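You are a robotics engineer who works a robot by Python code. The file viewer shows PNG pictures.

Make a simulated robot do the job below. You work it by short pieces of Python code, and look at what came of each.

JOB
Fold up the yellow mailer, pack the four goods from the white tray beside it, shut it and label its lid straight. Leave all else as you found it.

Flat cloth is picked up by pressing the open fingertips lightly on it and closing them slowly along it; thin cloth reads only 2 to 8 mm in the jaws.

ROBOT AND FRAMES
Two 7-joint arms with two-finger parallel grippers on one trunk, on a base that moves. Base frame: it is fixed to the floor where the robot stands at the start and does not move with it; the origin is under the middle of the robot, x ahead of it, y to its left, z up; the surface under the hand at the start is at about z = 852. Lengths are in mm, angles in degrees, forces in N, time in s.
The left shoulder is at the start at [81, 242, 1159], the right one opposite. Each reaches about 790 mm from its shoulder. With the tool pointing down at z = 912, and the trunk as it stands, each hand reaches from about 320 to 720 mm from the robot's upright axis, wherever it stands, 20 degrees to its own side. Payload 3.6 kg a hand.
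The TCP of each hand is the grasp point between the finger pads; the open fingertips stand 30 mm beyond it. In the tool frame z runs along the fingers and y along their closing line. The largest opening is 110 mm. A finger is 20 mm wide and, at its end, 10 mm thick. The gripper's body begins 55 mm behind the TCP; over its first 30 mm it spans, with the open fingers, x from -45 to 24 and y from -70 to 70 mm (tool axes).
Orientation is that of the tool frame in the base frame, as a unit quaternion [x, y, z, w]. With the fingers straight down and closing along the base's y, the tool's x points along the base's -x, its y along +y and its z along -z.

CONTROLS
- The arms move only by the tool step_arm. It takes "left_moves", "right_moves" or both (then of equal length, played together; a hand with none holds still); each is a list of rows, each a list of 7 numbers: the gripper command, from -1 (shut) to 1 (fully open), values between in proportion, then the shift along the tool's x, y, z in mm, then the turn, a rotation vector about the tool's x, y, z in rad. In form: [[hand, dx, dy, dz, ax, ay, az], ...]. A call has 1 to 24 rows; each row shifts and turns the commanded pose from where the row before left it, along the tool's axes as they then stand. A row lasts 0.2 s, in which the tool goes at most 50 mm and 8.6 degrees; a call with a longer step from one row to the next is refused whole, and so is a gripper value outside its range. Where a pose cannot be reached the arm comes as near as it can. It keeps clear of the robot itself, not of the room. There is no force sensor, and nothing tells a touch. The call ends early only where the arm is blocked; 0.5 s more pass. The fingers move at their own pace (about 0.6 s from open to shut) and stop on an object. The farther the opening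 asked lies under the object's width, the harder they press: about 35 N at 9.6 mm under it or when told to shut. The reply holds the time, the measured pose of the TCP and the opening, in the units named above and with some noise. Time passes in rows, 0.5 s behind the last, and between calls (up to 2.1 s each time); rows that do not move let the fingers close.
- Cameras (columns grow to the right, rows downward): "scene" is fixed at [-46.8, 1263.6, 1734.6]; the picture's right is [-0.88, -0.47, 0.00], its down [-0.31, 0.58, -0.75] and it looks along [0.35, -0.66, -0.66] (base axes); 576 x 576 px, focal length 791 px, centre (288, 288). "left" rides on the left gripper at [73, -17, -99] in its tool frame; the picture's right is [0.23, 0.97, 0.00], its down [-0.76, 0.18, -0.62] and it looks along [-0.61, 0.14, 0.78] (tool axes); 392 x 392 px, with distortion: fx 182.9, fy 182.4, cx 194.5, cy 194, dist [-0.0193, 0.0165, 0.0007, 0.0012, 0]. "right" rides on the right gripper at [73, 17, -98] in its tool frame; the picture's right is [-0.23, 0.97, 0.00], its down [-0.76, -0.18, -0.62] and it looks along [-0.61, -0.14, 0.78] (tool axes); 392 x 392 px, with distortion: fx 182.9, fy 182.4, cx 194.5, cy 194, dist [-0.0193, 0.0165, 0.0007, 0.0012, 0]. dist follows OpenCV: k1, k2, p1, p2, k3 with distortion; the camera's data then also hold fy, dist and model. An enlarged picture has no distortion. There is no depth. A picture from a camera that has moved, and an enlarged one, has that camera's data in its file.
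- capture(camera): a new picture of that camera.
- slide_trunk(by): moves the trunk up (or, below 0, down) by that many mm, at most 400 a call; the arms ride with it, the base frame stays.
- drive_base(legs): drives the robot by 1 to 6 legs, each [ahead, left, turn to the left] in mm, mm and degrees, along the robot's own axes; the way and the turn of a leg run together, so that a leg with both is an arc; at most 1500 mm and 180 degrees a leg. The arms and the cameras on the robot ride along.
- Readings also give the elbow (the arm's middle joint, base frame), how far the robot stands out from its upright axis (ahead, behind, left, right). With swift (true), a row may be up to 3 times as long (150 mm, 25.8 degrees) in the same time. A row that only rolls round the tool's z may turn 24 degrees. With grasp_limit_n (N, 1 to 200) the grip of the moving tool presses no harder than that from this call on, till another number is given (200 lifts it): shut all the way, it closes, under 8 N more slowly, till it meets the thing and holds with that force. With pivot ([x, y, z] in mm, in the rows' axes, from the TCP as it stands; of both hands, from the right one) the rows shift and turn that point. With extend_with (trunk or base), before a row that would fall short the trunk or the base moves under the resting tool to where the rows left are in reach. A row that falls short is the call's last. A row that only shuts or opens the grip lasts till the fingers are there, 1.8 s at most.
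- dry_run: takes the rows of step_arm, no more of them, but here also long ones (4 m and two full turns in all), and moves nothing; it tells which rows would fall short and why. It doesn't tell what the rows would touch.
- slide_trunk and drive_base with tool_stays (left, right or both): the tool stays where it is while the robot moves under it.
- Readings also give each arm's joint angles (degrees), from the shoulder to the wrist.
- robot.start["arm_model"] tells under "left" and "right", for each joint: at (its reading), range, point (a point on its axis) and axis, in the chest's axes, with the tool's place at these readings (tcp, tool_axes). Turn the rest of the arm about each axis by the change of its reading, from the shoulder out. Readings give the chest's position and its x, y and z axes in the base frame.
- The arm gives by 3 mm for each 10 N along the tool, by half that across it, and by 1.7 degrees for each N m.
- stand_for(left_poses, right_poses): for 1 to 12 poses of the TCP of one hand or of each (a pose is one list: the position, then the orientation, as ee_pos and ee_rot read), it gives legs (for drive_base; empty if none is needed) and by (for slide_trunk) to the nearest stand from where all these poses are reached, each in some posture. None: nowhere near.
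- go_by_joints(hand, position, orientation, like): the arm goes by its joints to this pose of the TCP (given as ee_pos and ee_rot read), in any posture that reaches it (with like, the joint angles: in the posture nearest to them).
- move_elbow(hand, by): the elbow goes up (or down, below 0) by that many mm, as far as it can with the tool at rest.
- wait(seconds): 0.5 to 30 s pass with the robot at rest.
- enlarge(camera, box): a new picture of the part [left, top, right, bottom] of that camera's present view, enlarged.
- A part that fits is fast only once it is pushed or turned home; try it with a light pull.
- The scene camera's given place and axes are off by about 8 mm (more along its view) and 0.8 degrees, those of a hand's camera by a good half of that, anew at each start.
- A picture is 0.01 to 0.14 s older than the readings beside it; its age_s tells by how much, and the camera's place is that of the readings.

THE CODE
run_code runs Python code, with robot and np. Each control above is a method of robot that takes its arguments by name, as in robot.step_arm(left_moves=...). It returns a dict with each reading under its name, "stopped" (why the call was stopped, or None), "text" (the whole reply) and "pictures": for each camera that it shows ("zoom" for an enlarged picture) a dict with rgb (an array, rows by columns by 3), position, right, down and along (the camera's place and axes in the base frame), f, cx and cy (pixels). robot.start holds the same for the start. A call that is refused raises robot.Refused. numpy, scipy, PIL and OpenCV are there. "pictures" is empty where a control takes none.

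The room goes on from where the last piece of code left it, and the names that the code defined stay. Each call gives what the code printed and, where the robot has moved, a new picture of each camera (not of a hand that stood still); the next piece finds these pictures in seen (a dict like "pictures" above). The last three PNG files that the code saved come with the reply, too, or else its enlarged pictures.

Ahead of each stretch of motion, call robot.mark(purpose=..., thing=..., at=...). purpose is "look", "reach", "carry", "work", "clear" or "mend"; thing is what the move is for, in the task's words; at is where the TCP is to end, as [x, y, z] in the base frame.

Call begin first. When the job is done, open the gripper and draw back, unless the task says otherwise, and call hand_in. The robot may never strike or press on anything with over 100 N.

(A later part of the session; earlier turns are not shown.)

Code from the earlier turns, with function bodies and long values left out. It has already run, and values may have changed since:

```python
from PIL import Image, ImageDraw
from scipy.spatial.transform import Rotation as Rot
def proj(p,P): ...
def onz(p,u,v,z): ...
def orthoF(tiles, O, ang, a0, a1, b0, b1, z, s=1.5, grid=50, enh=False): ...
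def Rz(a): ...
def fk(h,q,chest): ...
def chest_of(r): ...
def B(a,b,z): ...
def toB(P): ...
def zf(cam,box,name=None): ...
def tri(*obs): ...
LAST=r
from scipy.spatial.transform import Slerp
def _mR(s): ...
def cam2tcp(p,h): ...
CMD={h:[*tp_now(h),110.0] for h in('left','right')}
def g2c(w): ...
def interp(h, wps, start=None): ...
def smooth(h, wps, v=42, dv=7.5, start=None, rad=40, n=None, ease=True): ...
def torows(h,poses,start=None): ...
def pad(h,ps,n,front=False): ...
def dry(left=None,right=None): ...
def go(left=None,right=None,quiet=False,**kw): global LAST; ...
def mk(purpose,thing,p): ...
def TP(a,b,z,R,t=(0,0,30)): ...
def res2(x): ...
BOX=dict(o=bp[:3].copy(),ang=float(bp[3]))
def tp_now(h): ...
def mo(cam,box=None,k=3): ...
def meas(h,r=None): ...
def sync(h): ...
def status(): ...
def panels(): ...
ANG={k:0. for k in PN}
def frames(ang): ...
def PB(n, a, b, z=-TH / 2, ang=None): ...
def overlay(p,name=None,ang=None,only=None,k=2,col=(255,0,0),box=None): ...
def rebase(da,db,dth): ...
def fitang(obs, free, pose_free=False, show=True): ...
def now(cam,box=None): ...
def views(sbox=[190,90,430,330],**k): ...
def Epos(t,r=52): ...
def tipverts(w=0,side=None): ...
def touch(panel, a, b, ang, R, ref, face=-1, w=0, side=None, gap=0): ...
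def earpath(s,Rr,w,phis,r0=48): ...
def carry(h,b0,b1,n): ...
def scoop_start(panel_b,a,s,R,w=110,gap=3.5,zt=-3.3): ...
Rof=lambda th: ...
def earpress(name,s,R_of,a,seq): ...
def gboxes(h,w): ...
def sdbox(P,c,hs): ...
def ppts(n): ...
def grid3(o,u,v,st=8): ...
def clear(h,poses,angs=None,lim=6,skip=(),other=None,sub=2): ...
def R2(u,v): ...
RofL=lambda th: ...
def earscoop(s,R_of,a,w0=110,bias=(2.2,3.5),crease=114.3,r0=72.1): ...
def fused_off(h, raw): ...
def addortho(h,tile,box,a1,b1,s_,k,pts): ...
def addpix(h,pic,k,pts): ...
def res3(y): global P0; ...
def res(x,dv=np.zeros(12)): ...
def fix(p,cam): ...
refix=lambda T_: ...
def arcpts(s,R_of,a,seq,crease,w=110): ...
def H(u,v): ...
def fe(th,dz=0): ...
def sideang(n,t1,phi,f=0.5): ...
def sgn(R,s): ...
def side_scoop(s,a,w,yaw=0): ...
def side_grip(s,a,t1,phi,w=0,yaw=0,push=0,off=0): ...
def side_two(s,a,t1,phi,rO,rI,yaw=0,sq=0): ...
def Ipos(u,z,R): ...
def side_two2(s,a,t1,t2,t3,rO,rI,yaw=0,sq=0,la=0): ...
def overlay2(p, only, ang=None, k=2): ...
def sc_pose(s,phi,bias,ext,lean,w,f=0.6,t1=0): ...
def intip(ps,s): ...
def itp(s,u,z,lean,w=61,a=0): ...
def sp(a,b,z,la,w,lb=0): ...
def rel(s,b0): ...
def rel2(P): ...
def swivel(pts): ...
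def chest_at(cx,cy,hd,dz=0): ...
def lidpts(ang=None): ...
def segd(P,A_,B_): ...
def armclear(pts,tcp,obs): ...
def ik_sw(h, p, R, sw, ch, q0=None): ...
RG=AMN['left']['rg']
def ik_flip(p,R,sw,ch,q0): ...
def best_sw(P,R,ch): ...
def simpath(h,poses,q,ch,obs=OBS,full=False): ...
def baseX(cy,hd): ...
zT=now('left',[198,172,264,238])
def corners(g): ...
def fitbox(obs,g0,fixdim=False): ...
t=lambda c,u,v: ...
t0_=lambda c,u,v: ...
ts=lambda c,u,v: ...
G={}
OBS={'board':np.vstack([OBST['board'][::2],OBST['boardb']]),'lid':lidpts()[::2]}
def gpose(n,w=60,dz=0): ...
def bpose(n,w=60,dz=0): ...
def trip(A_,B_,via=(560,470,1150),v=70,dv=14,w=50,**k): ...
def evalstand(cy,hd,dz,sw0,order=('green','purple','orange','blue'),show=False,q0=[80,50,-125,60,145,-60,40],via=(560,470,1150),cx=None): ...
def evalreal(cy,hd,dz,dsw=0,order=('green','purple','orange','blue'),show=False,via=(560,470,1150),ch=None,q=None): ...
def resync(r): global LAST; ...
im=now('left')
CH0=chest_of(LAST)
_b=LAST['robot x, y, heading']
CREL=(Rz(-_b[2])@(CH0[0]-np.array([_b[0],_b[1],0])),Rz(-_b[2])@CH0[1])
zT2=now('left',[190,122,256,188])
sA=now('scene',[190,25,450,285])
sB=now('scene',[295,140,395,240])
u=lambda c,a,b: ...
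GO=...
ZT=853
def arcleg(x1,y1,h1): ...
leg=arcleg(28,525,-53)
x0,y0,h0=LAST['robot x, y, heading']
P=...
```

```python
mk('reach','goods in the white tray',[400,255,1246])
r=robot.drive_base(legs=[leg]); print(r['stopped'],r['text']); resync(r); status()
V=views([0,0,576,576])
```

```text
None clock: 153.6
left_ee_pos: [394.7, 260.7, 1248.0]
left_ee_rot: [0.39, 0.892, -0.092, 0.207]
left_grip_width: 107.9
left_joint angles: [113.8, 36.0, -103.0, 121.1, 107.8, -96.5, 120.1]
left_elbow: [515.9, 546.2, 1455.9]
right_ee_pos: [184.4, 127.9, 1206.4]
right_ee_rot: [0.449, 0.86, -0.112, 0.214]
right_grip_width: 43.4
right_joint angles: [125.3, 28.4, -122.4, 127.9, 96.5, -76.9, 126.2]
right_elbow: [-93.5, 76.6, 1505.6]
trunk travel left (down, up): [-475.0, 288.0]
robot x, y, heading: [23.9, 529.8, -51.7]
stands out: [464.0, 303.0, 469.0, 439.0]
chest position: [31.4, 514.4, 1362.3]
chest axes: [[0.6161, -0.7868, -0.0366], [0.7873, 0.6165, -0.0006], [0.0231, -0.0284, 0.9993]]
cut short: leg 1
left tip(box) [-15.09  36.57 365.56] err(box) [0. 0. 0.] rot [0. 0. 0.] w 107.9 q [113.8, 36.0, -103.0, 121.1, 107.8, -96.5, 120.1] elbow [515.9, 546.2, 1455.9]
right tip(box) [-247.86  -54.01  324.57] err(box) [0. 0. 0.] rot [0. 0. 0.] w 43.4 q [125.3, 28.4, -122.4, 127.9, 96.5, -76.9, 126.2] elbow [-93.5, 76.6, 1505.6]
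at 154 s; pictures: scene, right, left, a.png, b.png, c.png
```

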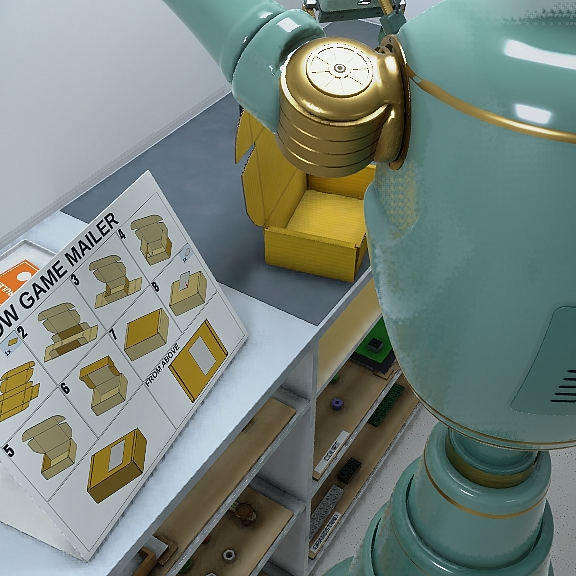

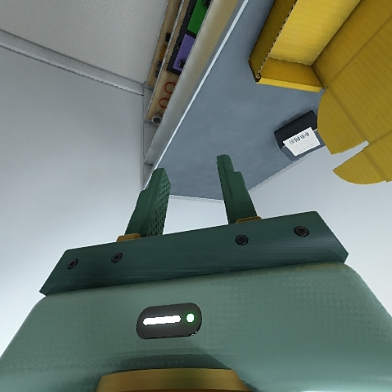

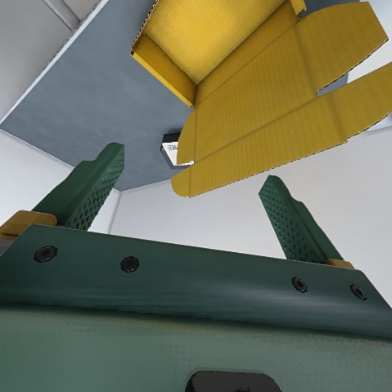

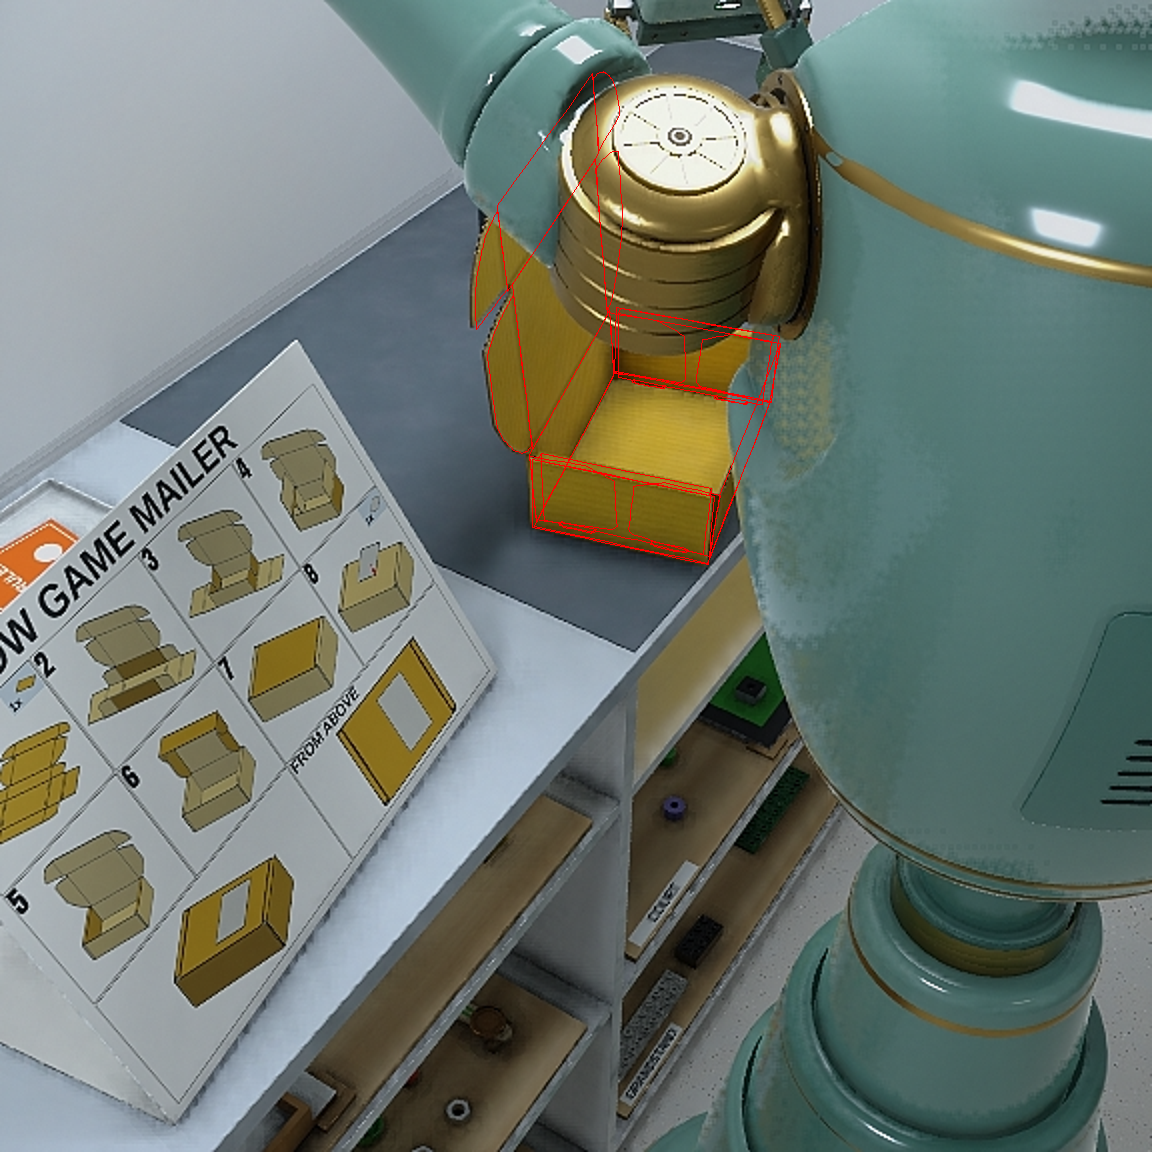

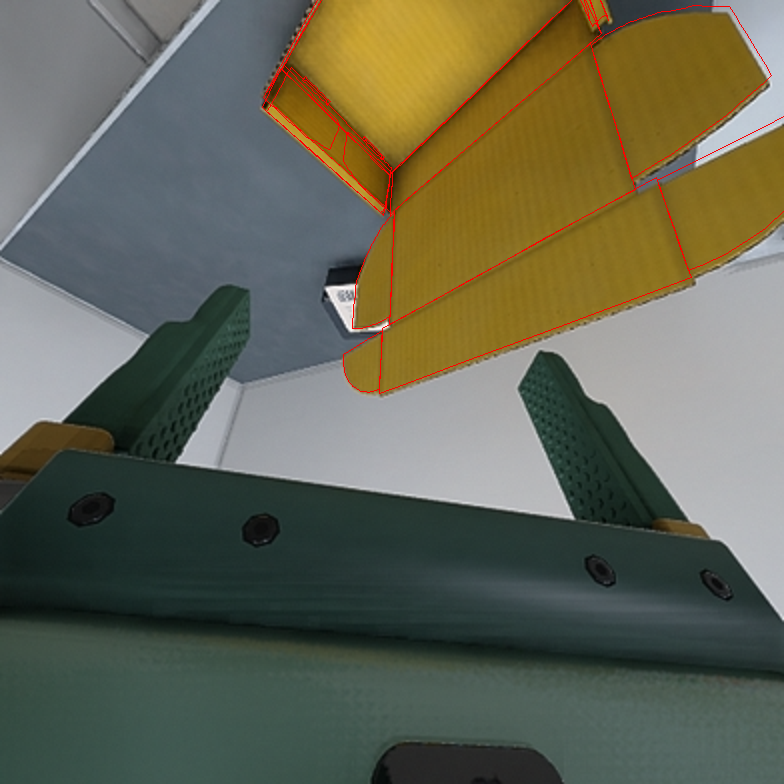

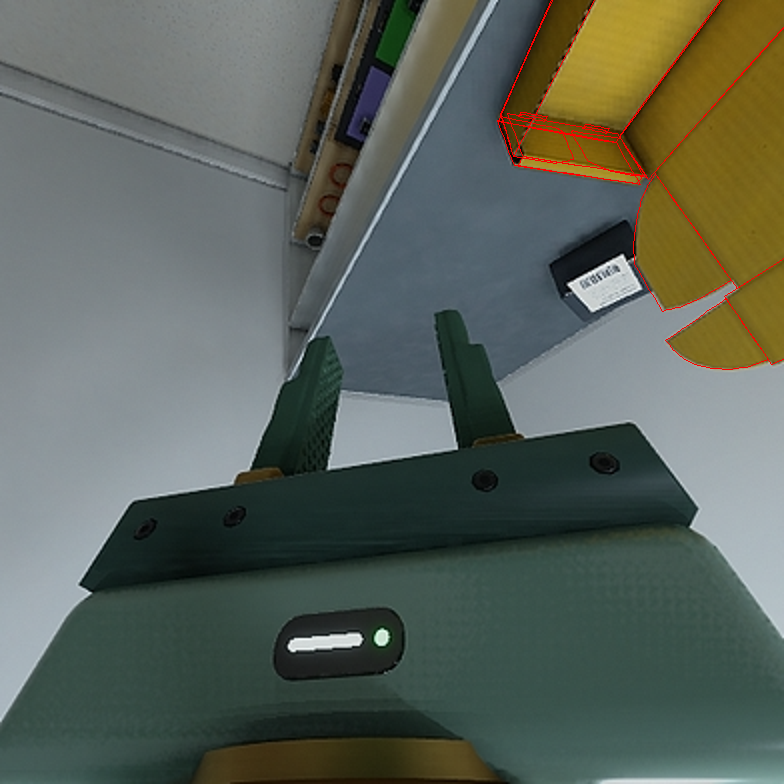

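```python
CHN=chest_of(LAST)
def chk(pl,h='left',lim=15,skip=(),show=False,angs=None):
    o=simpath(h,pl,np.array(LAST[h+'_joint angles'],float),chest_of(LAST),OBS)
    if show:
        for p_,o_ in zip(pl,o): print(p_[0].round(0),'e %.1f'%o_[0],o_[4].round(0),o_[5].round(0),[int(v) for v in o_[6].values()])
    print('rows',len(pl),'ik err %.1f'%max(a[0] for a in o),{k:int(min(a[6][k] for a in o)) for k in OBS},'end q',o[-1][4].round(0),'elbow',o[-1][5].round(0))
    clear(h,pl,angs,lim=lim,skip=skip,other=[CMD['right' if h=='left' else 'left']])
    return dry(pl,None) if h=='left' else dry(None,pl)
print(evalreal(0,0,0,ch=CHN))
A_=gpose('green',w=70); Rm=Slerp([0,1],Rot.from_matrix([CMD['left'][1],A_[1]]))
pl=smooth('left',[((555,440,1215),Rm([.6]).as_matrix()[0],70),((700,575,1080),A_[1],70),(A_[0]+[0,0,65],A_[1],70)],v=46,rad=60)
chk(pl,show=True,lim=30)
```

```text
(0.2, 39, 10, array([37., 17.,  2., 17., 23., 64., 10.]))
[ 412.  281. 1244.] e 0.0 [ 114.   40. -104.  123.  108.  -97.  122.] [ 524.  571. 1452.] [279, 175]
[ 442.  314. 1238.] e 0.0 [ 115.   48. -106.  126.  109.  -98.  123.] [ 533.  609. 1444.] [271, 154]
[ 472.  347. 1232.] e 0.0 [ 116.   55. -108.  127.  110.  -99.  124.] [ 538.  649. 1435.] [246, 139]
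[ 502.  381. 1226.] e 0.0 [ 117.   63. -110.  127.  112. -101.  123.] [ 538.  687. 1423.] [217, 131]
[ 532.  413. 1218.] e 0.0 [ 117.   69. -111.  126.  112. -102.  122.] [ 534.  722. 1409.] [190, 129]
[ 560.  443. 1204.] e 0.0 [ 116.   75. -112.  124.  112. -103.  120.] [ 528.  750. 1395.] [163, 129]
[ 588.  471. 1184.] e 0.0 [ 114.   80. -113.  121.  109. -101.  116.] [ 521.  772. 1382.] [136, 132]
[ 616.  496. 1159.] e 0.0 [ 112.   83. -115.  116.  106.  -97.  112.] [ 514.  787. 1371.] [111, 140]
[ 643.  522. 1133.] e 0.0 [ 109.   85. -116.  110.  104.  -93.  108.] [ 510.  796. 1365.] [95, 155]
[ 670.  547. 1107.] e 0.0 [ 107.   86. -118.  104.  102.  -87.  103.] [ 508.  798. 1361.] [91, 177]
[ 690.  566. 1076.] e 0.0 [ 103.   84. -120.   97.  101.  -81.  100.] [ 511.  793. 1358.] [89, 194]
[ 702.  579. 1038.] e 0.0 [  99.   82. -123.   91.   99.  -71.   94.] [ 516.  783. 1353.] [85, 205]
[707. 586. 995.] e 0.0 [  93.   78. -126.   85.   98.  -61.   91.] [ 523.  766. 1345.] [82, 206]
[710. 590. 964.] e 0.0 [  88.   75. -127.   81.   98.  -53.   88.] [ 529.  750. 1336.] [77, 206]
[711. 591. 950.] e 0.0 [  86.   73. -127.   78.   98.  -50.   86.] [ 531.  743. 1331.] [71, 206]
rows 15 ik err 0.0 {'board': 71, 'lid': 129} end q [  86.   73. -127.   78.   98.  -50.   86.] elbow [ 531.  743. 1331.]
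left close: {('board', 'cam'): (26.2, 12)}
dry 15 every row is in reach
at 154 s; pictures: scene
```

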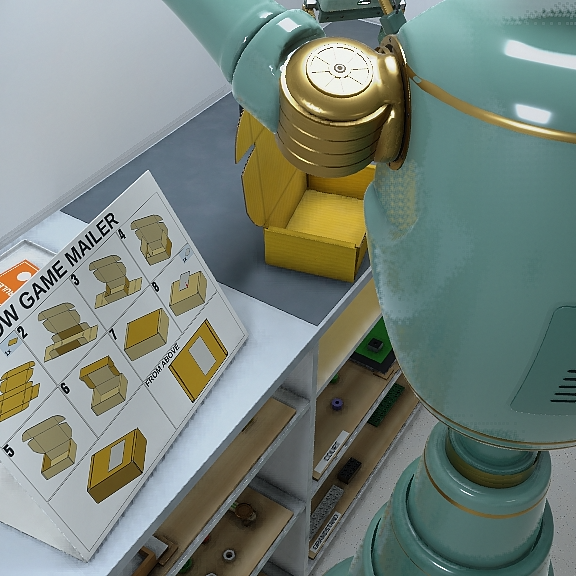

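```python
pl=smooth('left',[((560,435,1215),Rm([.6]).as_matrix()[0],70),((722,565,1085),A_[1],70),(A_[0]+[2,0,65],A_[1],70)],v=46,rad=60)
if chk(pl,lim=45):
    mk('reach','green score pad',A_[0]); go(left=pl)
    tl=mo('left',[0,0,392,260],3) if False else None
    im=now('left'); Image.fromarray(im['rgb']).resize((784,784),Image.BICUBIC).save('a.png')
    for n in G: print(n,proj(im,np.array([[G[n][0],G[n][1],865]])))
```

```text
rows 16 ik err 0.0 {'board': 72, 'lid': 128} end q [  84.   73. -125.   78.   99.  -51.   86.] elbow [ 530.  743. 1329.]
left close: {('flap', 'tip-'): (38.2, 4), ('cherryL', 'tip-'): (42.4, 4), ('board', 'cam'): (37.7, 13)}
dry 16 every row is in reach
left tip(box) [359.95 312.13  65.79] err(box) [1.22 0.78 0.35] rot [ 0.07 -0.04 -0.16] w 69.7 q [84.2, 73.8, -125.0, 78.0, 98.5, -51.4, 85.6] elbow [529.7, 740.7, 1325.8]
right tip(box) [-248.36  -54.03  324.06] err(box) [-0.56 -0.03 -0.52] rot [ 0.   -0.09  0.1 ] w 43.4 q [125.5, 28.4, -122.3, 128.0, 96.8, -76.9, 126.1] elbow [-93.5, 76.6, 1505.6]
green [[200.13 130.04]]
blue [[300.91 148.47]]
purple [[255.38 197.2 ]]
orange [[183.2  194.43]]
at 157 s; pictures: scene, left, a.png
```

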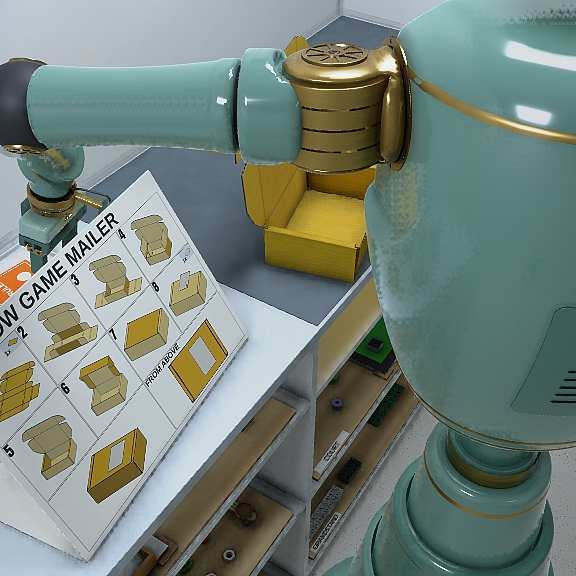

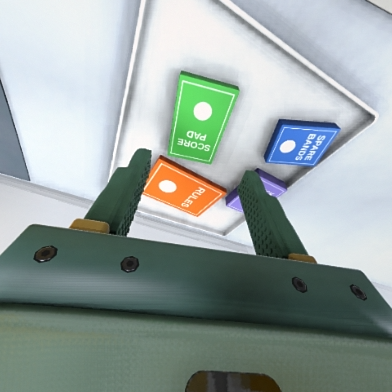

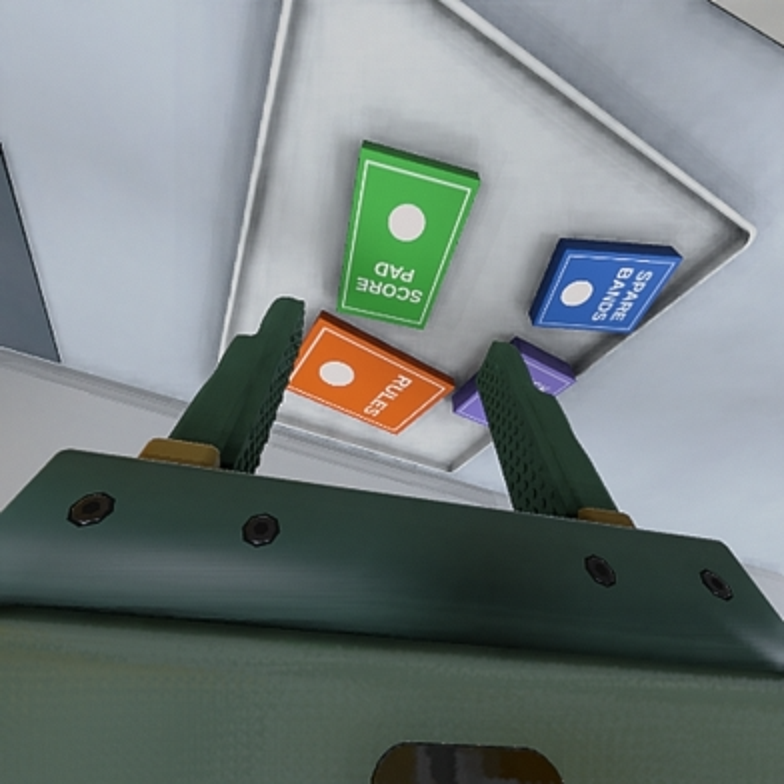

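```python
zA=now('left',[135,55,315,235]); zB_=now('left',[245,85,385,225])
def drawG(z,name,k=3):
    im=Image.fromarray(z['rgb']).resize((392*k,392*k),Image.BICUBIC); d=ImageDraw.Draw(im)
    for n,g in G.items():
        C=corners(g)
        for c,P in C.items():
            uv=proj(z,P[None])[0]*k+ (k-1)/2*0; d.ellipse([uv[0]-2,uv[1]-2,uv[0]+2,uv[1]+2],outline=(255,0,0))
    im.save(name)
drawG(zA,'a.png'); drawG(zB_,'b.png')
tiles=mo('left',[0,0,392,260],3)
orthoF(tiles,np.array([0,0,0.]),0,610,910,490,770,862,3.5,grid=20).save('c.png')
```

```text
at 157 s; pictures: a.png, b.png, c.png
```

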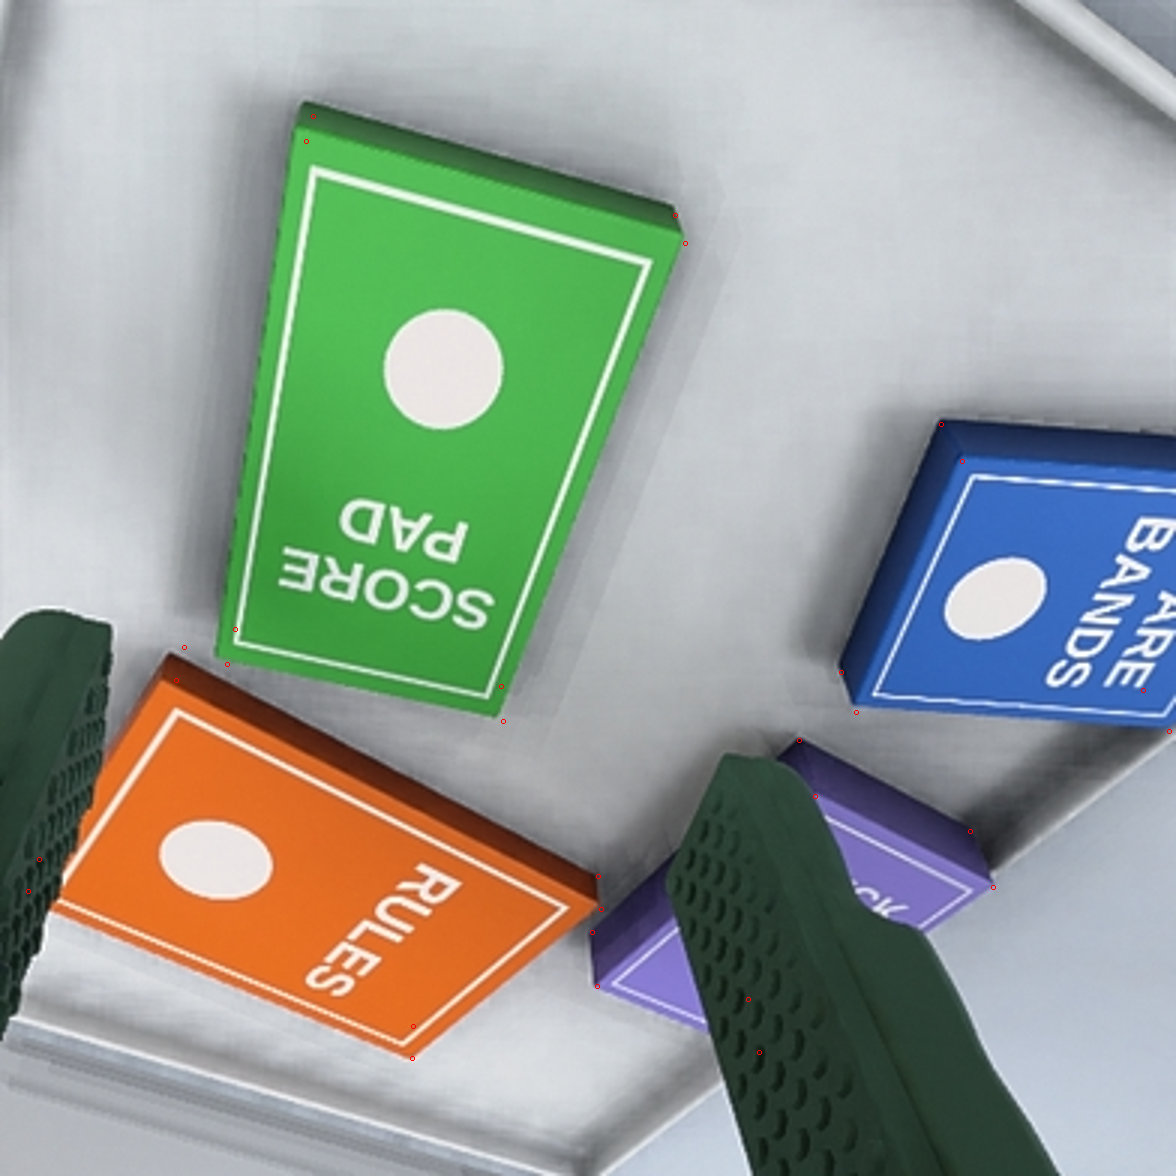

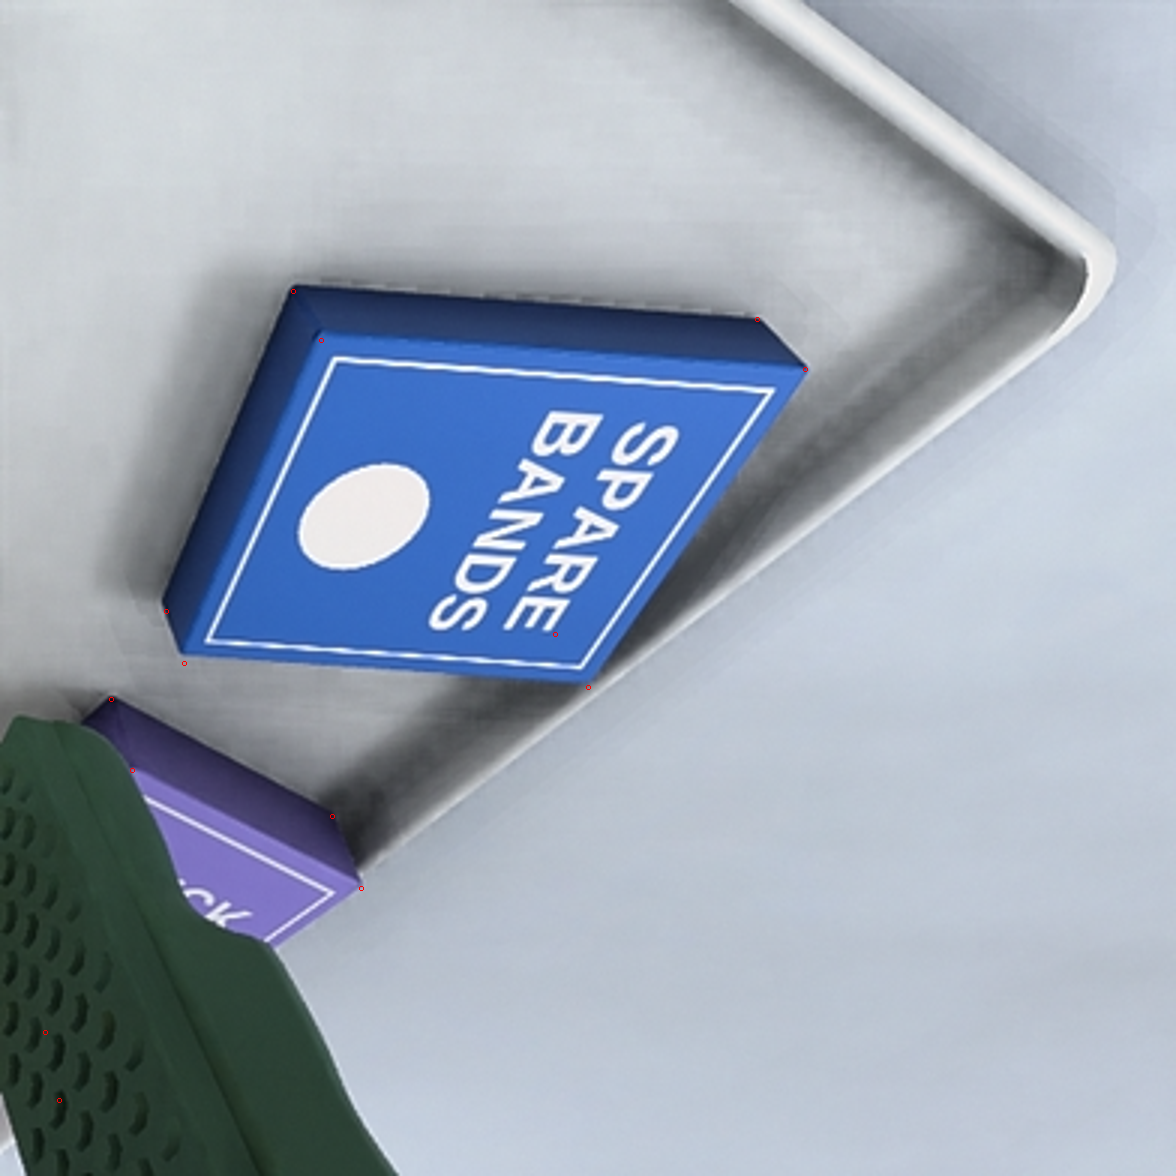

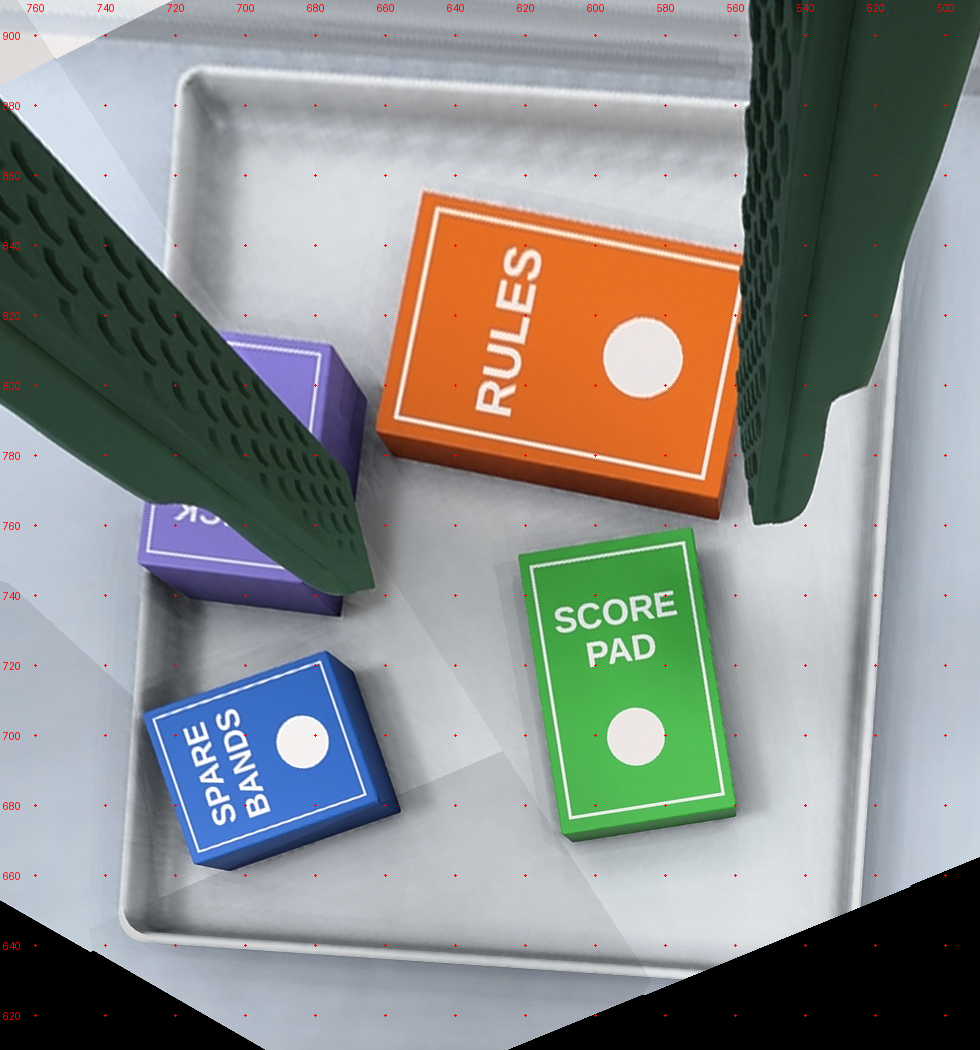

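```python
a_=lambda c,x_,y_:(zA,c,x_/3,y_/3); b_=lambda c,x_,y_:(zB_,c,x_/3,y_/3)
GN={'green':[a_((-1,-1,0),303,101),a_((-1,-1,1),295,128),a_((-1,1,0),674,205),a_((-1,1,1),685,236),a_((1,1,1),498,717),a_((1,-1,1),216,657)],
'orange':[a_((-1,-1,0),170,653),a_((-1,-1,1),162,683),a_((-1,1,0),597,876),a_((-1,1,1),597,907),a_((1,1,1),412,1059)],
'purple':[a_((-1,-1,0),799,738),a_((-1,1,0),970,828),a_((-1,1,1),993,886),a_((1,-1,0),590,932),a_((1,-1,1),595,986)],
'blue':[b_((-1,-1,0),294,285),b_((-1,-1,1),320,331),b_((-1,1,0),760,318),b_((-1,1,1),808,369),b_((1,1,1),590,684),b_((1,-1,1),182,654),b_((1,-1,0),162,602)]}
for n in GN: print(n,end=' '); fitbox(GO[n]+GN[n]*3,list(G[n])+[ZT])
for n in GN: print(n,end=' '); G[n]=fitbox(GO[n]+GN[n]*3,list(G[n]))
print('rim corner',tri((zT,330/3,901/3),(zT2,522/3,1054/3),(zA,592/3,1176/3)))
SLOT={'green':(30,58),'purple':(-37,-45),'orange':(36,-36),'blue':(-42,58)}
A_=gpose('green',w=66); B_=bpose('green')
dn=smooth('left',[A_],v=22); 
def carrypath(A_,B_,w,stop=0):
    Pt,Rt=A_[:2]; Pb,Rb=B_[:2]; sl=Slerp([0,1],Rot.from_matrix([Rt,Rb])); Rm=lambda t: sl([t]).as_matrix()[0]
    return [(Pt+[4,0,45],Rt,w),((max(Pt[0]-15,722),Pt[1]*.6+210,1085),Rm(.1),w),((600,485,1185),Rm(.4),w),((470,410,1180),Rm(.7),w),(Pb+Rz(BOX['ang'])@[-42,12,190],Rm(.95),w),(Pb+Rz(BOX['ang'])@[-10,0,85],Rb,w),(Pb+[0,0,stop],Rb,w)]
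cp=smooth('left',carrypath(A_,B_,40,stop=25),start=A_,v=46,rad=50)
chk(dn+cp[:17],lim=25,show=False) if False else None
o=simpath('left',dn+cp,np.array(LAST['left_joint angles'],float),CHN,OBS)
for p_,o_ in zip(dn+cp,o): print(p_[0].round(0),'e %.1f'%o_[0],o_[4].round(0),o_[5].round(0),[int(v) for v in o_[6].values()])
clear('left',dn+cp,lim=30,other=[CMD['right']])
```

```text
green [714.2 590.7   9.1  79.2  49.4  10.3 854.1] res 1.3
orange [809.7 607.3 -11.6  67.6  98.5   8.8 854.5] res 2.0
purple [774.7 697.8  -7.   65.2  45.5  15.6 852.8] res 0.6
blue [692.6 693.4  19.2  44.7  54.2  11.4 853.7] res 0.8
green [714.5 590.9   9.   79.2  49.5  11.2] res 1.4
orange [810.7 607.7 -11.7  67.5  99.1   9.6] res 2.2
purple [774.6 697.7  -7.   65.2  45.5  15.5] res 0.6
blue [692.9 693.9  19.2  44.9  54.4  11.6] res 0.8
rim corner (array([889.17, 717.5 , 860.66]), [1.3, 0.3, 1.2])
[712. 591. 939.] e 0.0 [  82.   72. -125.   76.   99.  -49.   85.] [ 532.  737. 1324.] [66, 206]
[711. 591. 921.] e 0.0 [  79.   70. -126.   73.   99.  -45.   84.] [ 533.  726. 1316.] [57, 204]
[710. 590. 903.] e 0.0 [  76.   67. -126.   70.  100.  -42.   82.] [ 534.  716. 1305.] [48, 202]
[710. 590. 891.] e 0.0 [  74.   65. -126.   68.  101.  -40.   81.] [ 534.  708. 1297.] [41, 201]
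[709. 590. 885.] e 0.1 [  73.   65. -126.   67.  102.  -39.   80.] [ 534.  705. 1294.] [38, 200]
[712. 590. 912.] e 0.0 [  78.   68. -126.   72.  100.  -43.   83.] [ 534.  720. 1310.] [53, 204]
[715. 585. 956.] e 0.1 [  85.   73. -126.   78.   99.  -52.   86.] [ 531.  740. 1331.] [76, 206]
[ 717.  578. 1001.] e 0.0 [  92.   77. -124.   83.  100.  -62.   89.] [ 527.  757. 1346.] [93, 210]
[ 719.  571. 1044.] e 0.0 [  99.   79. -123.   86.  102.  -71.   91.] [ 522.  769. 1355.] [103, 214]
[ 710.  559. 1082.] e 0.0 [ 104.   81. -121.   91.  104.  -80.   96.] [ 519.  777. 1362.] [109, 207]
[ 688.  542. 1113.] e 0.0 [ 108.   82. -119.   97.  106.  -88.  104.] [ 517.  782. 1367.] [109, 190]
[ 657.  522. 1138.] e 0.0 [ 111.   82. -118.  104.  109.  -95.  114.] [ 517.  781. 1371.] [110, 167]
[ 626.  502. 1163.] e 0.0 [ 114.   80. -117.  110.  113. -102.  123.] [ 520.  775. 1379.] [121, 151]
[ 592.  481. 1178.] e 0.0 [ 116.   78. -117.  116.  117. -105.  132.] [ 524.  762. 1388.] [134, 134]
[ 555.  459. 1183.] e 0.0 [ 117.   73. -117.  121.  118. -105.  141.] [ 530.  741. 1398.] [145, 115]
[ 516.  437. 1182.] e 0.0 [ 117.   67. -117.  125.  119. -104.  150.] [ 536.  713. 1409.] [160, 100]
[ 482.  412. 1175.] e 0.0 [ 115.   60. -117.  126.  118. -101.  157.] [ 540.  675. 1419.] [177, 90]
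[ 455.  384. 1158.] e 0.0 [ 112.   52. -117.  125.  116.  -97.  163.] [ 541.  631. 1421.] [193, 80]
[ 436.  353. 1134.] e 0.0 [ 107.   45. -117.  121.  113.  -94.  166.] [ 536.  587. 1413.] [208, 70]
[ 417.  321. 1108.] e 0.0 [ 103.   37. -116.  115.  110.  -91.  168.] [ 527.  544. 1399.] [226, 73]
[ 406.  296. 1078.] e 0.0 [  98.   31. -116.  109.  107.  -89.  168.] [ 516.  514. 1380.] [215, 78]
[ 407.  283. 1042.] e 0.0 [  93.   29. -116.  103.  103.  -86.  166.] [ 510.  500. 1354.] [194, 74]
[ 419.  280. 1000.] e 0.0 [  87.   28. -117.   97.   98.  -82.  162.] [ 506.  498. 1325.] [167, 59]
[430. 279. 957.] e 0.0 [  82.   27. -117.   90.   93.  -78.  158.] [ 500.  497. 1296.] [141, 33]
[436. 279. 926.] e 0.0 [  78.   25. -117.   85.   90.  -75.  155.] [ 493.  495. 1276.] [124, 17]
[438. 280. 913.] e 0.0 [  76.   25. -117.   83.   89.  -73.  154.] [ 490.  494. 1267.] [118, 12]
left close: {('table', 'tip+'): (1.5, 4), ('table', 'tip-'): (1.5, 4), ('table', 'shank+'): (23.2, 4), ('table', 'shank-'): (23.2, 4), ('cherryL', 'tip-'): (3.4, 16), ('cherryL', 'shank-'): (18.9, 17), ('flap', 'tip-'): (21.0, 17), ('flap', 'shank-'): (21.6, 17), ('cherryL', 'tip+'): (23.2, 17), ('stripL', 'tip+'): (22.2, 23), ('innerL', 'tip+'): (22.2, 23), ('bearL', 'tip+'): (23.3, 24), ('stripL', 'shank+'): (17.8, 25), ('innerL', 'shank+'): (17.8, 25), ('bearL', 'shank+'): (18.6, 25), ('outerL', 'shank+'): (27.2, 25), ('fearL', 'shank+'): (28.2, 25), ('lid', 'motor'): (26.7, 25), ('base', 'tip+'): (26.0, 25), ('base', 'tip-'): (26.0, 25), ('stripL', 'clamp+'): (26.9, 25), ('innerL', 'clamp+'): (26.9, 25)}
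at 157 s; pictures: none, as the robot has not moved
```

```python
_gb0=globals().get('_gb0',gboxes); HELD={'left':None,'right':None}
def gboxes(h,w):
    g=_gb0(h,w)
    if HELD[h] is not None and w<=HELD[h][2]: g['good']=HELD[h][:2]
    return g
def hold(n,ps,w):
    L=(np.array(list(corners(G[n]).values()))-ps[0])@ps[1]; HELD['left']=((L.max(0)+L.min(0))/2,(L.max(0)-L.min(0))/2,w)
def carrypath(A_,B_,w,stop=0):
    Pt,Rt=A_[:2]; Pb,Rb=B_[:2]; sl=Slerp([0,1],Rot.from_matrix([Rt,Rb])); Rm=lambda t: sl([t]).as_matrix()[0]; a_b=toB(Pb)
    return [(Pt+[4,0,45],Rt,w),((max(Pt[0]-30,720),Pt[1]*.55+235,1085),Rm(.15),w),((615,485,1172),Rm(.45),w),((455,468,1168),Rm(.75),w),(B(min(a_b[0]-35,-15),a_b[1]*.6+45,225),Rm(.97),w),(Pb+Rz(BOX['ang'])@[-8 if a_b[0]>0 else 0,0,85],Rb,w),(Pb+[0,0,stop],Rb,w)]
A_=gpose('green',w=66,dz=1); B_=bpose('green',dz=0.8); hold('green',A_,45)
dn=smooth('left',[A_],v=24); cl=[(A_[0],A_[1],44)]*2
cp=smooth('left',carrypath(A_,B_,44,stop=25),start=A_,v=46,rad=50)
def chk2(pl,lim=25,skip=('base',)):
    o=simpath('left',pl,np.array(LAST['left_joint angles'],float),chest_of(LAST),OBS); Qs=np.array([a[4] for a in o])
    print('rows',len(pl),'ik err %.1f'%max(a[0] for a in o),{k:int(min(a[6][k] for a in o)) for k in OBS},'margins',np.minimum(Qs-RG[:,0],RG[:,1]-Qs).min(0).round(0),'end q',o[-1][4].round(0))
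    clear('left',pl,lim=lim,skip=skip,other=[CMD['right']])
chk2(dn+cl+cp)
```

```text
rows 28 ik err 0.2 {'board': 39, 'lid': 12} margins [53. 48. 21.  8. 47. 58.  2.] end q [  77.   25. -118.   84.   89.  -73.  154.]
left close: {('table', 'tip+'): (2.5, 4), ('table', 'tip-'): (2.5, 4), ('table', 'shank+'): (24.2, 6), ('table', 'shank-'): (24.2, 6), ('table', 'good'): (-13.0, 6), ('board', 'good'): (20.5, 15), ('cherryL', 'tip-'): (21.3, 19), ('cherryL', 'good'): (0.7, 19), ('flap', 'good'): (24.2, 20), ('lid', 'good'): (15.9, 25), ('stripL', 'good'): (25.0, 25), ('innerL', 'good'): (25.0, 25), ('back', 'good'): (5.3, 27), ('bearL', 'tip+'): (21.0, 26), ('stripL', 'tip+'): (19.6, 25), ('innerL', 'tip+'): (19.6, 25), ('bearL', 'shank+'): (16.6, 27), ('stripL', 'shank+'): (15.8, 27), ('innerL', 'shank+'): (15.8, 27)}
at 157 s; pictures: none, as the robot has not moved
```

```python
def carrypath(A_,B_,w,stop=0):
    Pt,Rt=A_[:2]; Pb,Rb=B_[:2]; sl=Slerp([0,1],Rot.from_matrix([Rt,Rb])); Rm=lambda t: sl([t]).as_matrix()[0]; a_b=toB(Pb)
    return [(Pt+[4,0,45],Rt,w),((max(Pt[0]-30,722),Pt[1]*.55+235,1090),Rm(.15),w),((615,480,1195),Rm(.45),w),((420,435,1195),Rm(.75),w),(B(min(a_b[0]-38,-20),a_b[1]*.6+40,215),Rm(.97),w),(Pb+Rz(BOX['ang'])@[-10 if a_b[0]>0 else 0,0,85],Rb,w),(Pb+[0,0,stop],Rb,w)]
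SLOT['green']=(28,58); B_=bpose('green',dz=0.8)
cp=smooth('left',carrypath(A_,B_,44,stop=25),start=A_,v=46,rad=50)
chk2(dn+cl+cp)
if dry(dn+cl+cp,None):
    mk('reach','green score pad',A_[0]); r=go(left=dn+cl+[(A_[0]+[0,0,0],A_[1],44)][:0])
    im=now('left'); drawG(im,'a.png',2)
```

```text
rows 29 ik err 0.2 {'board': 39, 'lid': 17} margins [49. 46. 21.  8. 41. 55.  2.] end q [  81.   23. -124.   84.   91.  -68.  154.]
left close: {('table', 'tip+'): (2.5, 4), ('table', 'tip-'): (2.5, 4), ('table', 'shank+'): (24.2, 6), ('table', 'shank-'): (24.2, 6), ('table', 'good'): (-13.0, 6), ('cherryL', 'good'): (22.0, 20), ('back', 'good'): (7.3, 28), ('lid', 'good'): (18.9, 27), ('bearL', 'tip+'): (21.0, 27), ('stripL', 'tip+'): (19.8, 26), ('innerL', 'tip+'): (19.8, 26), ('bearL', 'shank+'): (16.5, 28), ('stripL', 'shank+'): (15.8, 28), ('innerL', 'shank+'): (15.8, 28)}
dry 29 every row is in reach
left tip(box) [355.03 309.86   0.92] err(box) [-0.19 -0.73 -0.52] rot [ 0.06 -0.04  0.01] w 49.3 q [72.3, 65.3, -124.1, 67.7, 100.3, -40.3, 81.3] elbow [532.1, 709.6, 1292.8]
right tip(box) [-248.39  -54.01  323.99] err(box) [-0.55 -0.   -0.58] rot [-0.01 -0.    0.08] w 43.4 q [125.5, 28.4, -122.3, 128.0, 96.8, -76.9, 126.1] elbow [-93.5, 76.6, 1505.6]
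at 160 s; pictures: scene, left, a.png
```

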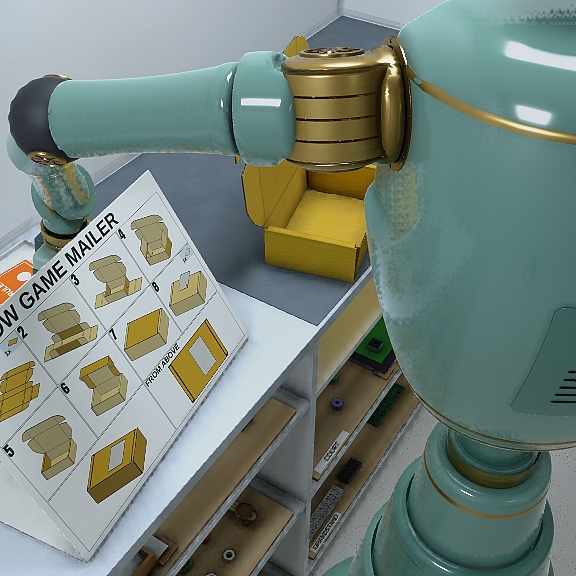

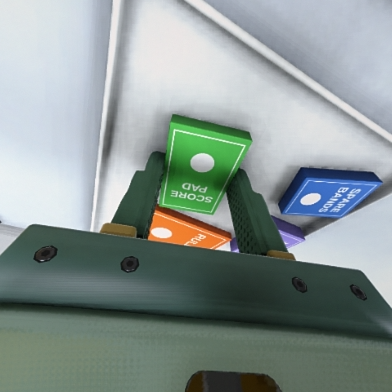

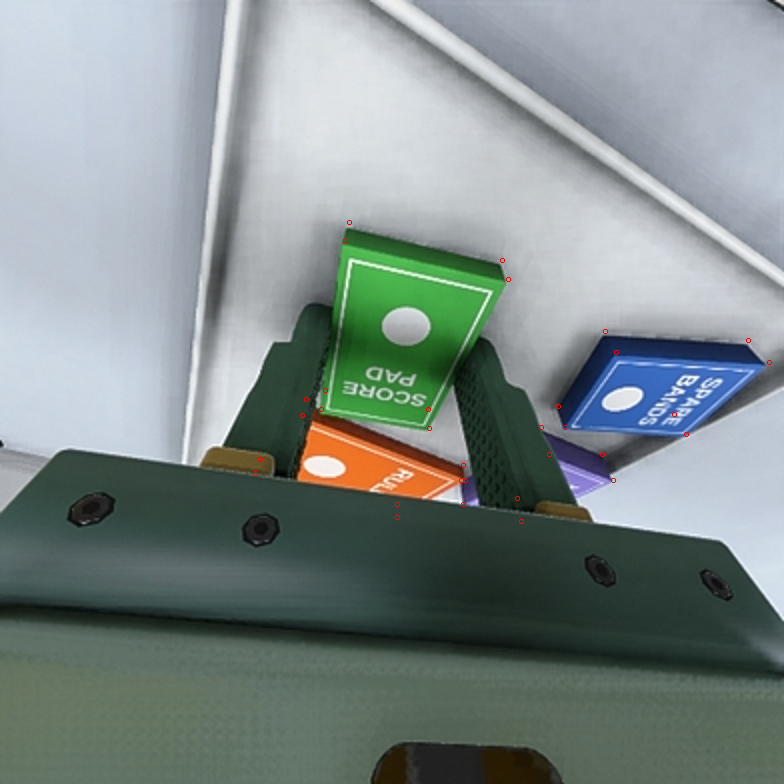

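```python
zC=now('left',[140,100,392,260]) 
B_=bpose('green',dz=0.3); cp=smooth('left',carrypath(A_,B_,44,stop=18),start=A_,v=46,rad=50,ease=False)
cp=[(A_[0]+[1,0,14],A_[1],44)]+cp+[(B_[0]+[0,0,5],B_[1],44),(B_[0],B_[1],44)]
mk('carry','green score pad',B_[0]); go(left=cp)
V=views([220,130,400,310])
```

```text
left tip(box) [26.53 57.33  3.  ] err(box) [-1.59 -0.62 -0.06] rot [-0.04 -0.23 -0.28] w 49.3 q [72.9, 22.2, -117.6, 78.1, 86.6, -70.3, 152.0] elbow [477.1, 487.6, 1253.3]
right tip(box) [-248.84  -54.26  324.19] err(box) [-1.04 -0.26 -0.4 ] rot [ 0.01 -0.08  0.1 ] w 43.4 q [125.1, 28.1, -122.9, 127.9, 95.9, -76.5, 126.4] elbow [-92.5, 75.7, 1506.4]
at 166 s; pictures: scene, left, a.png, b.png, c.png
```

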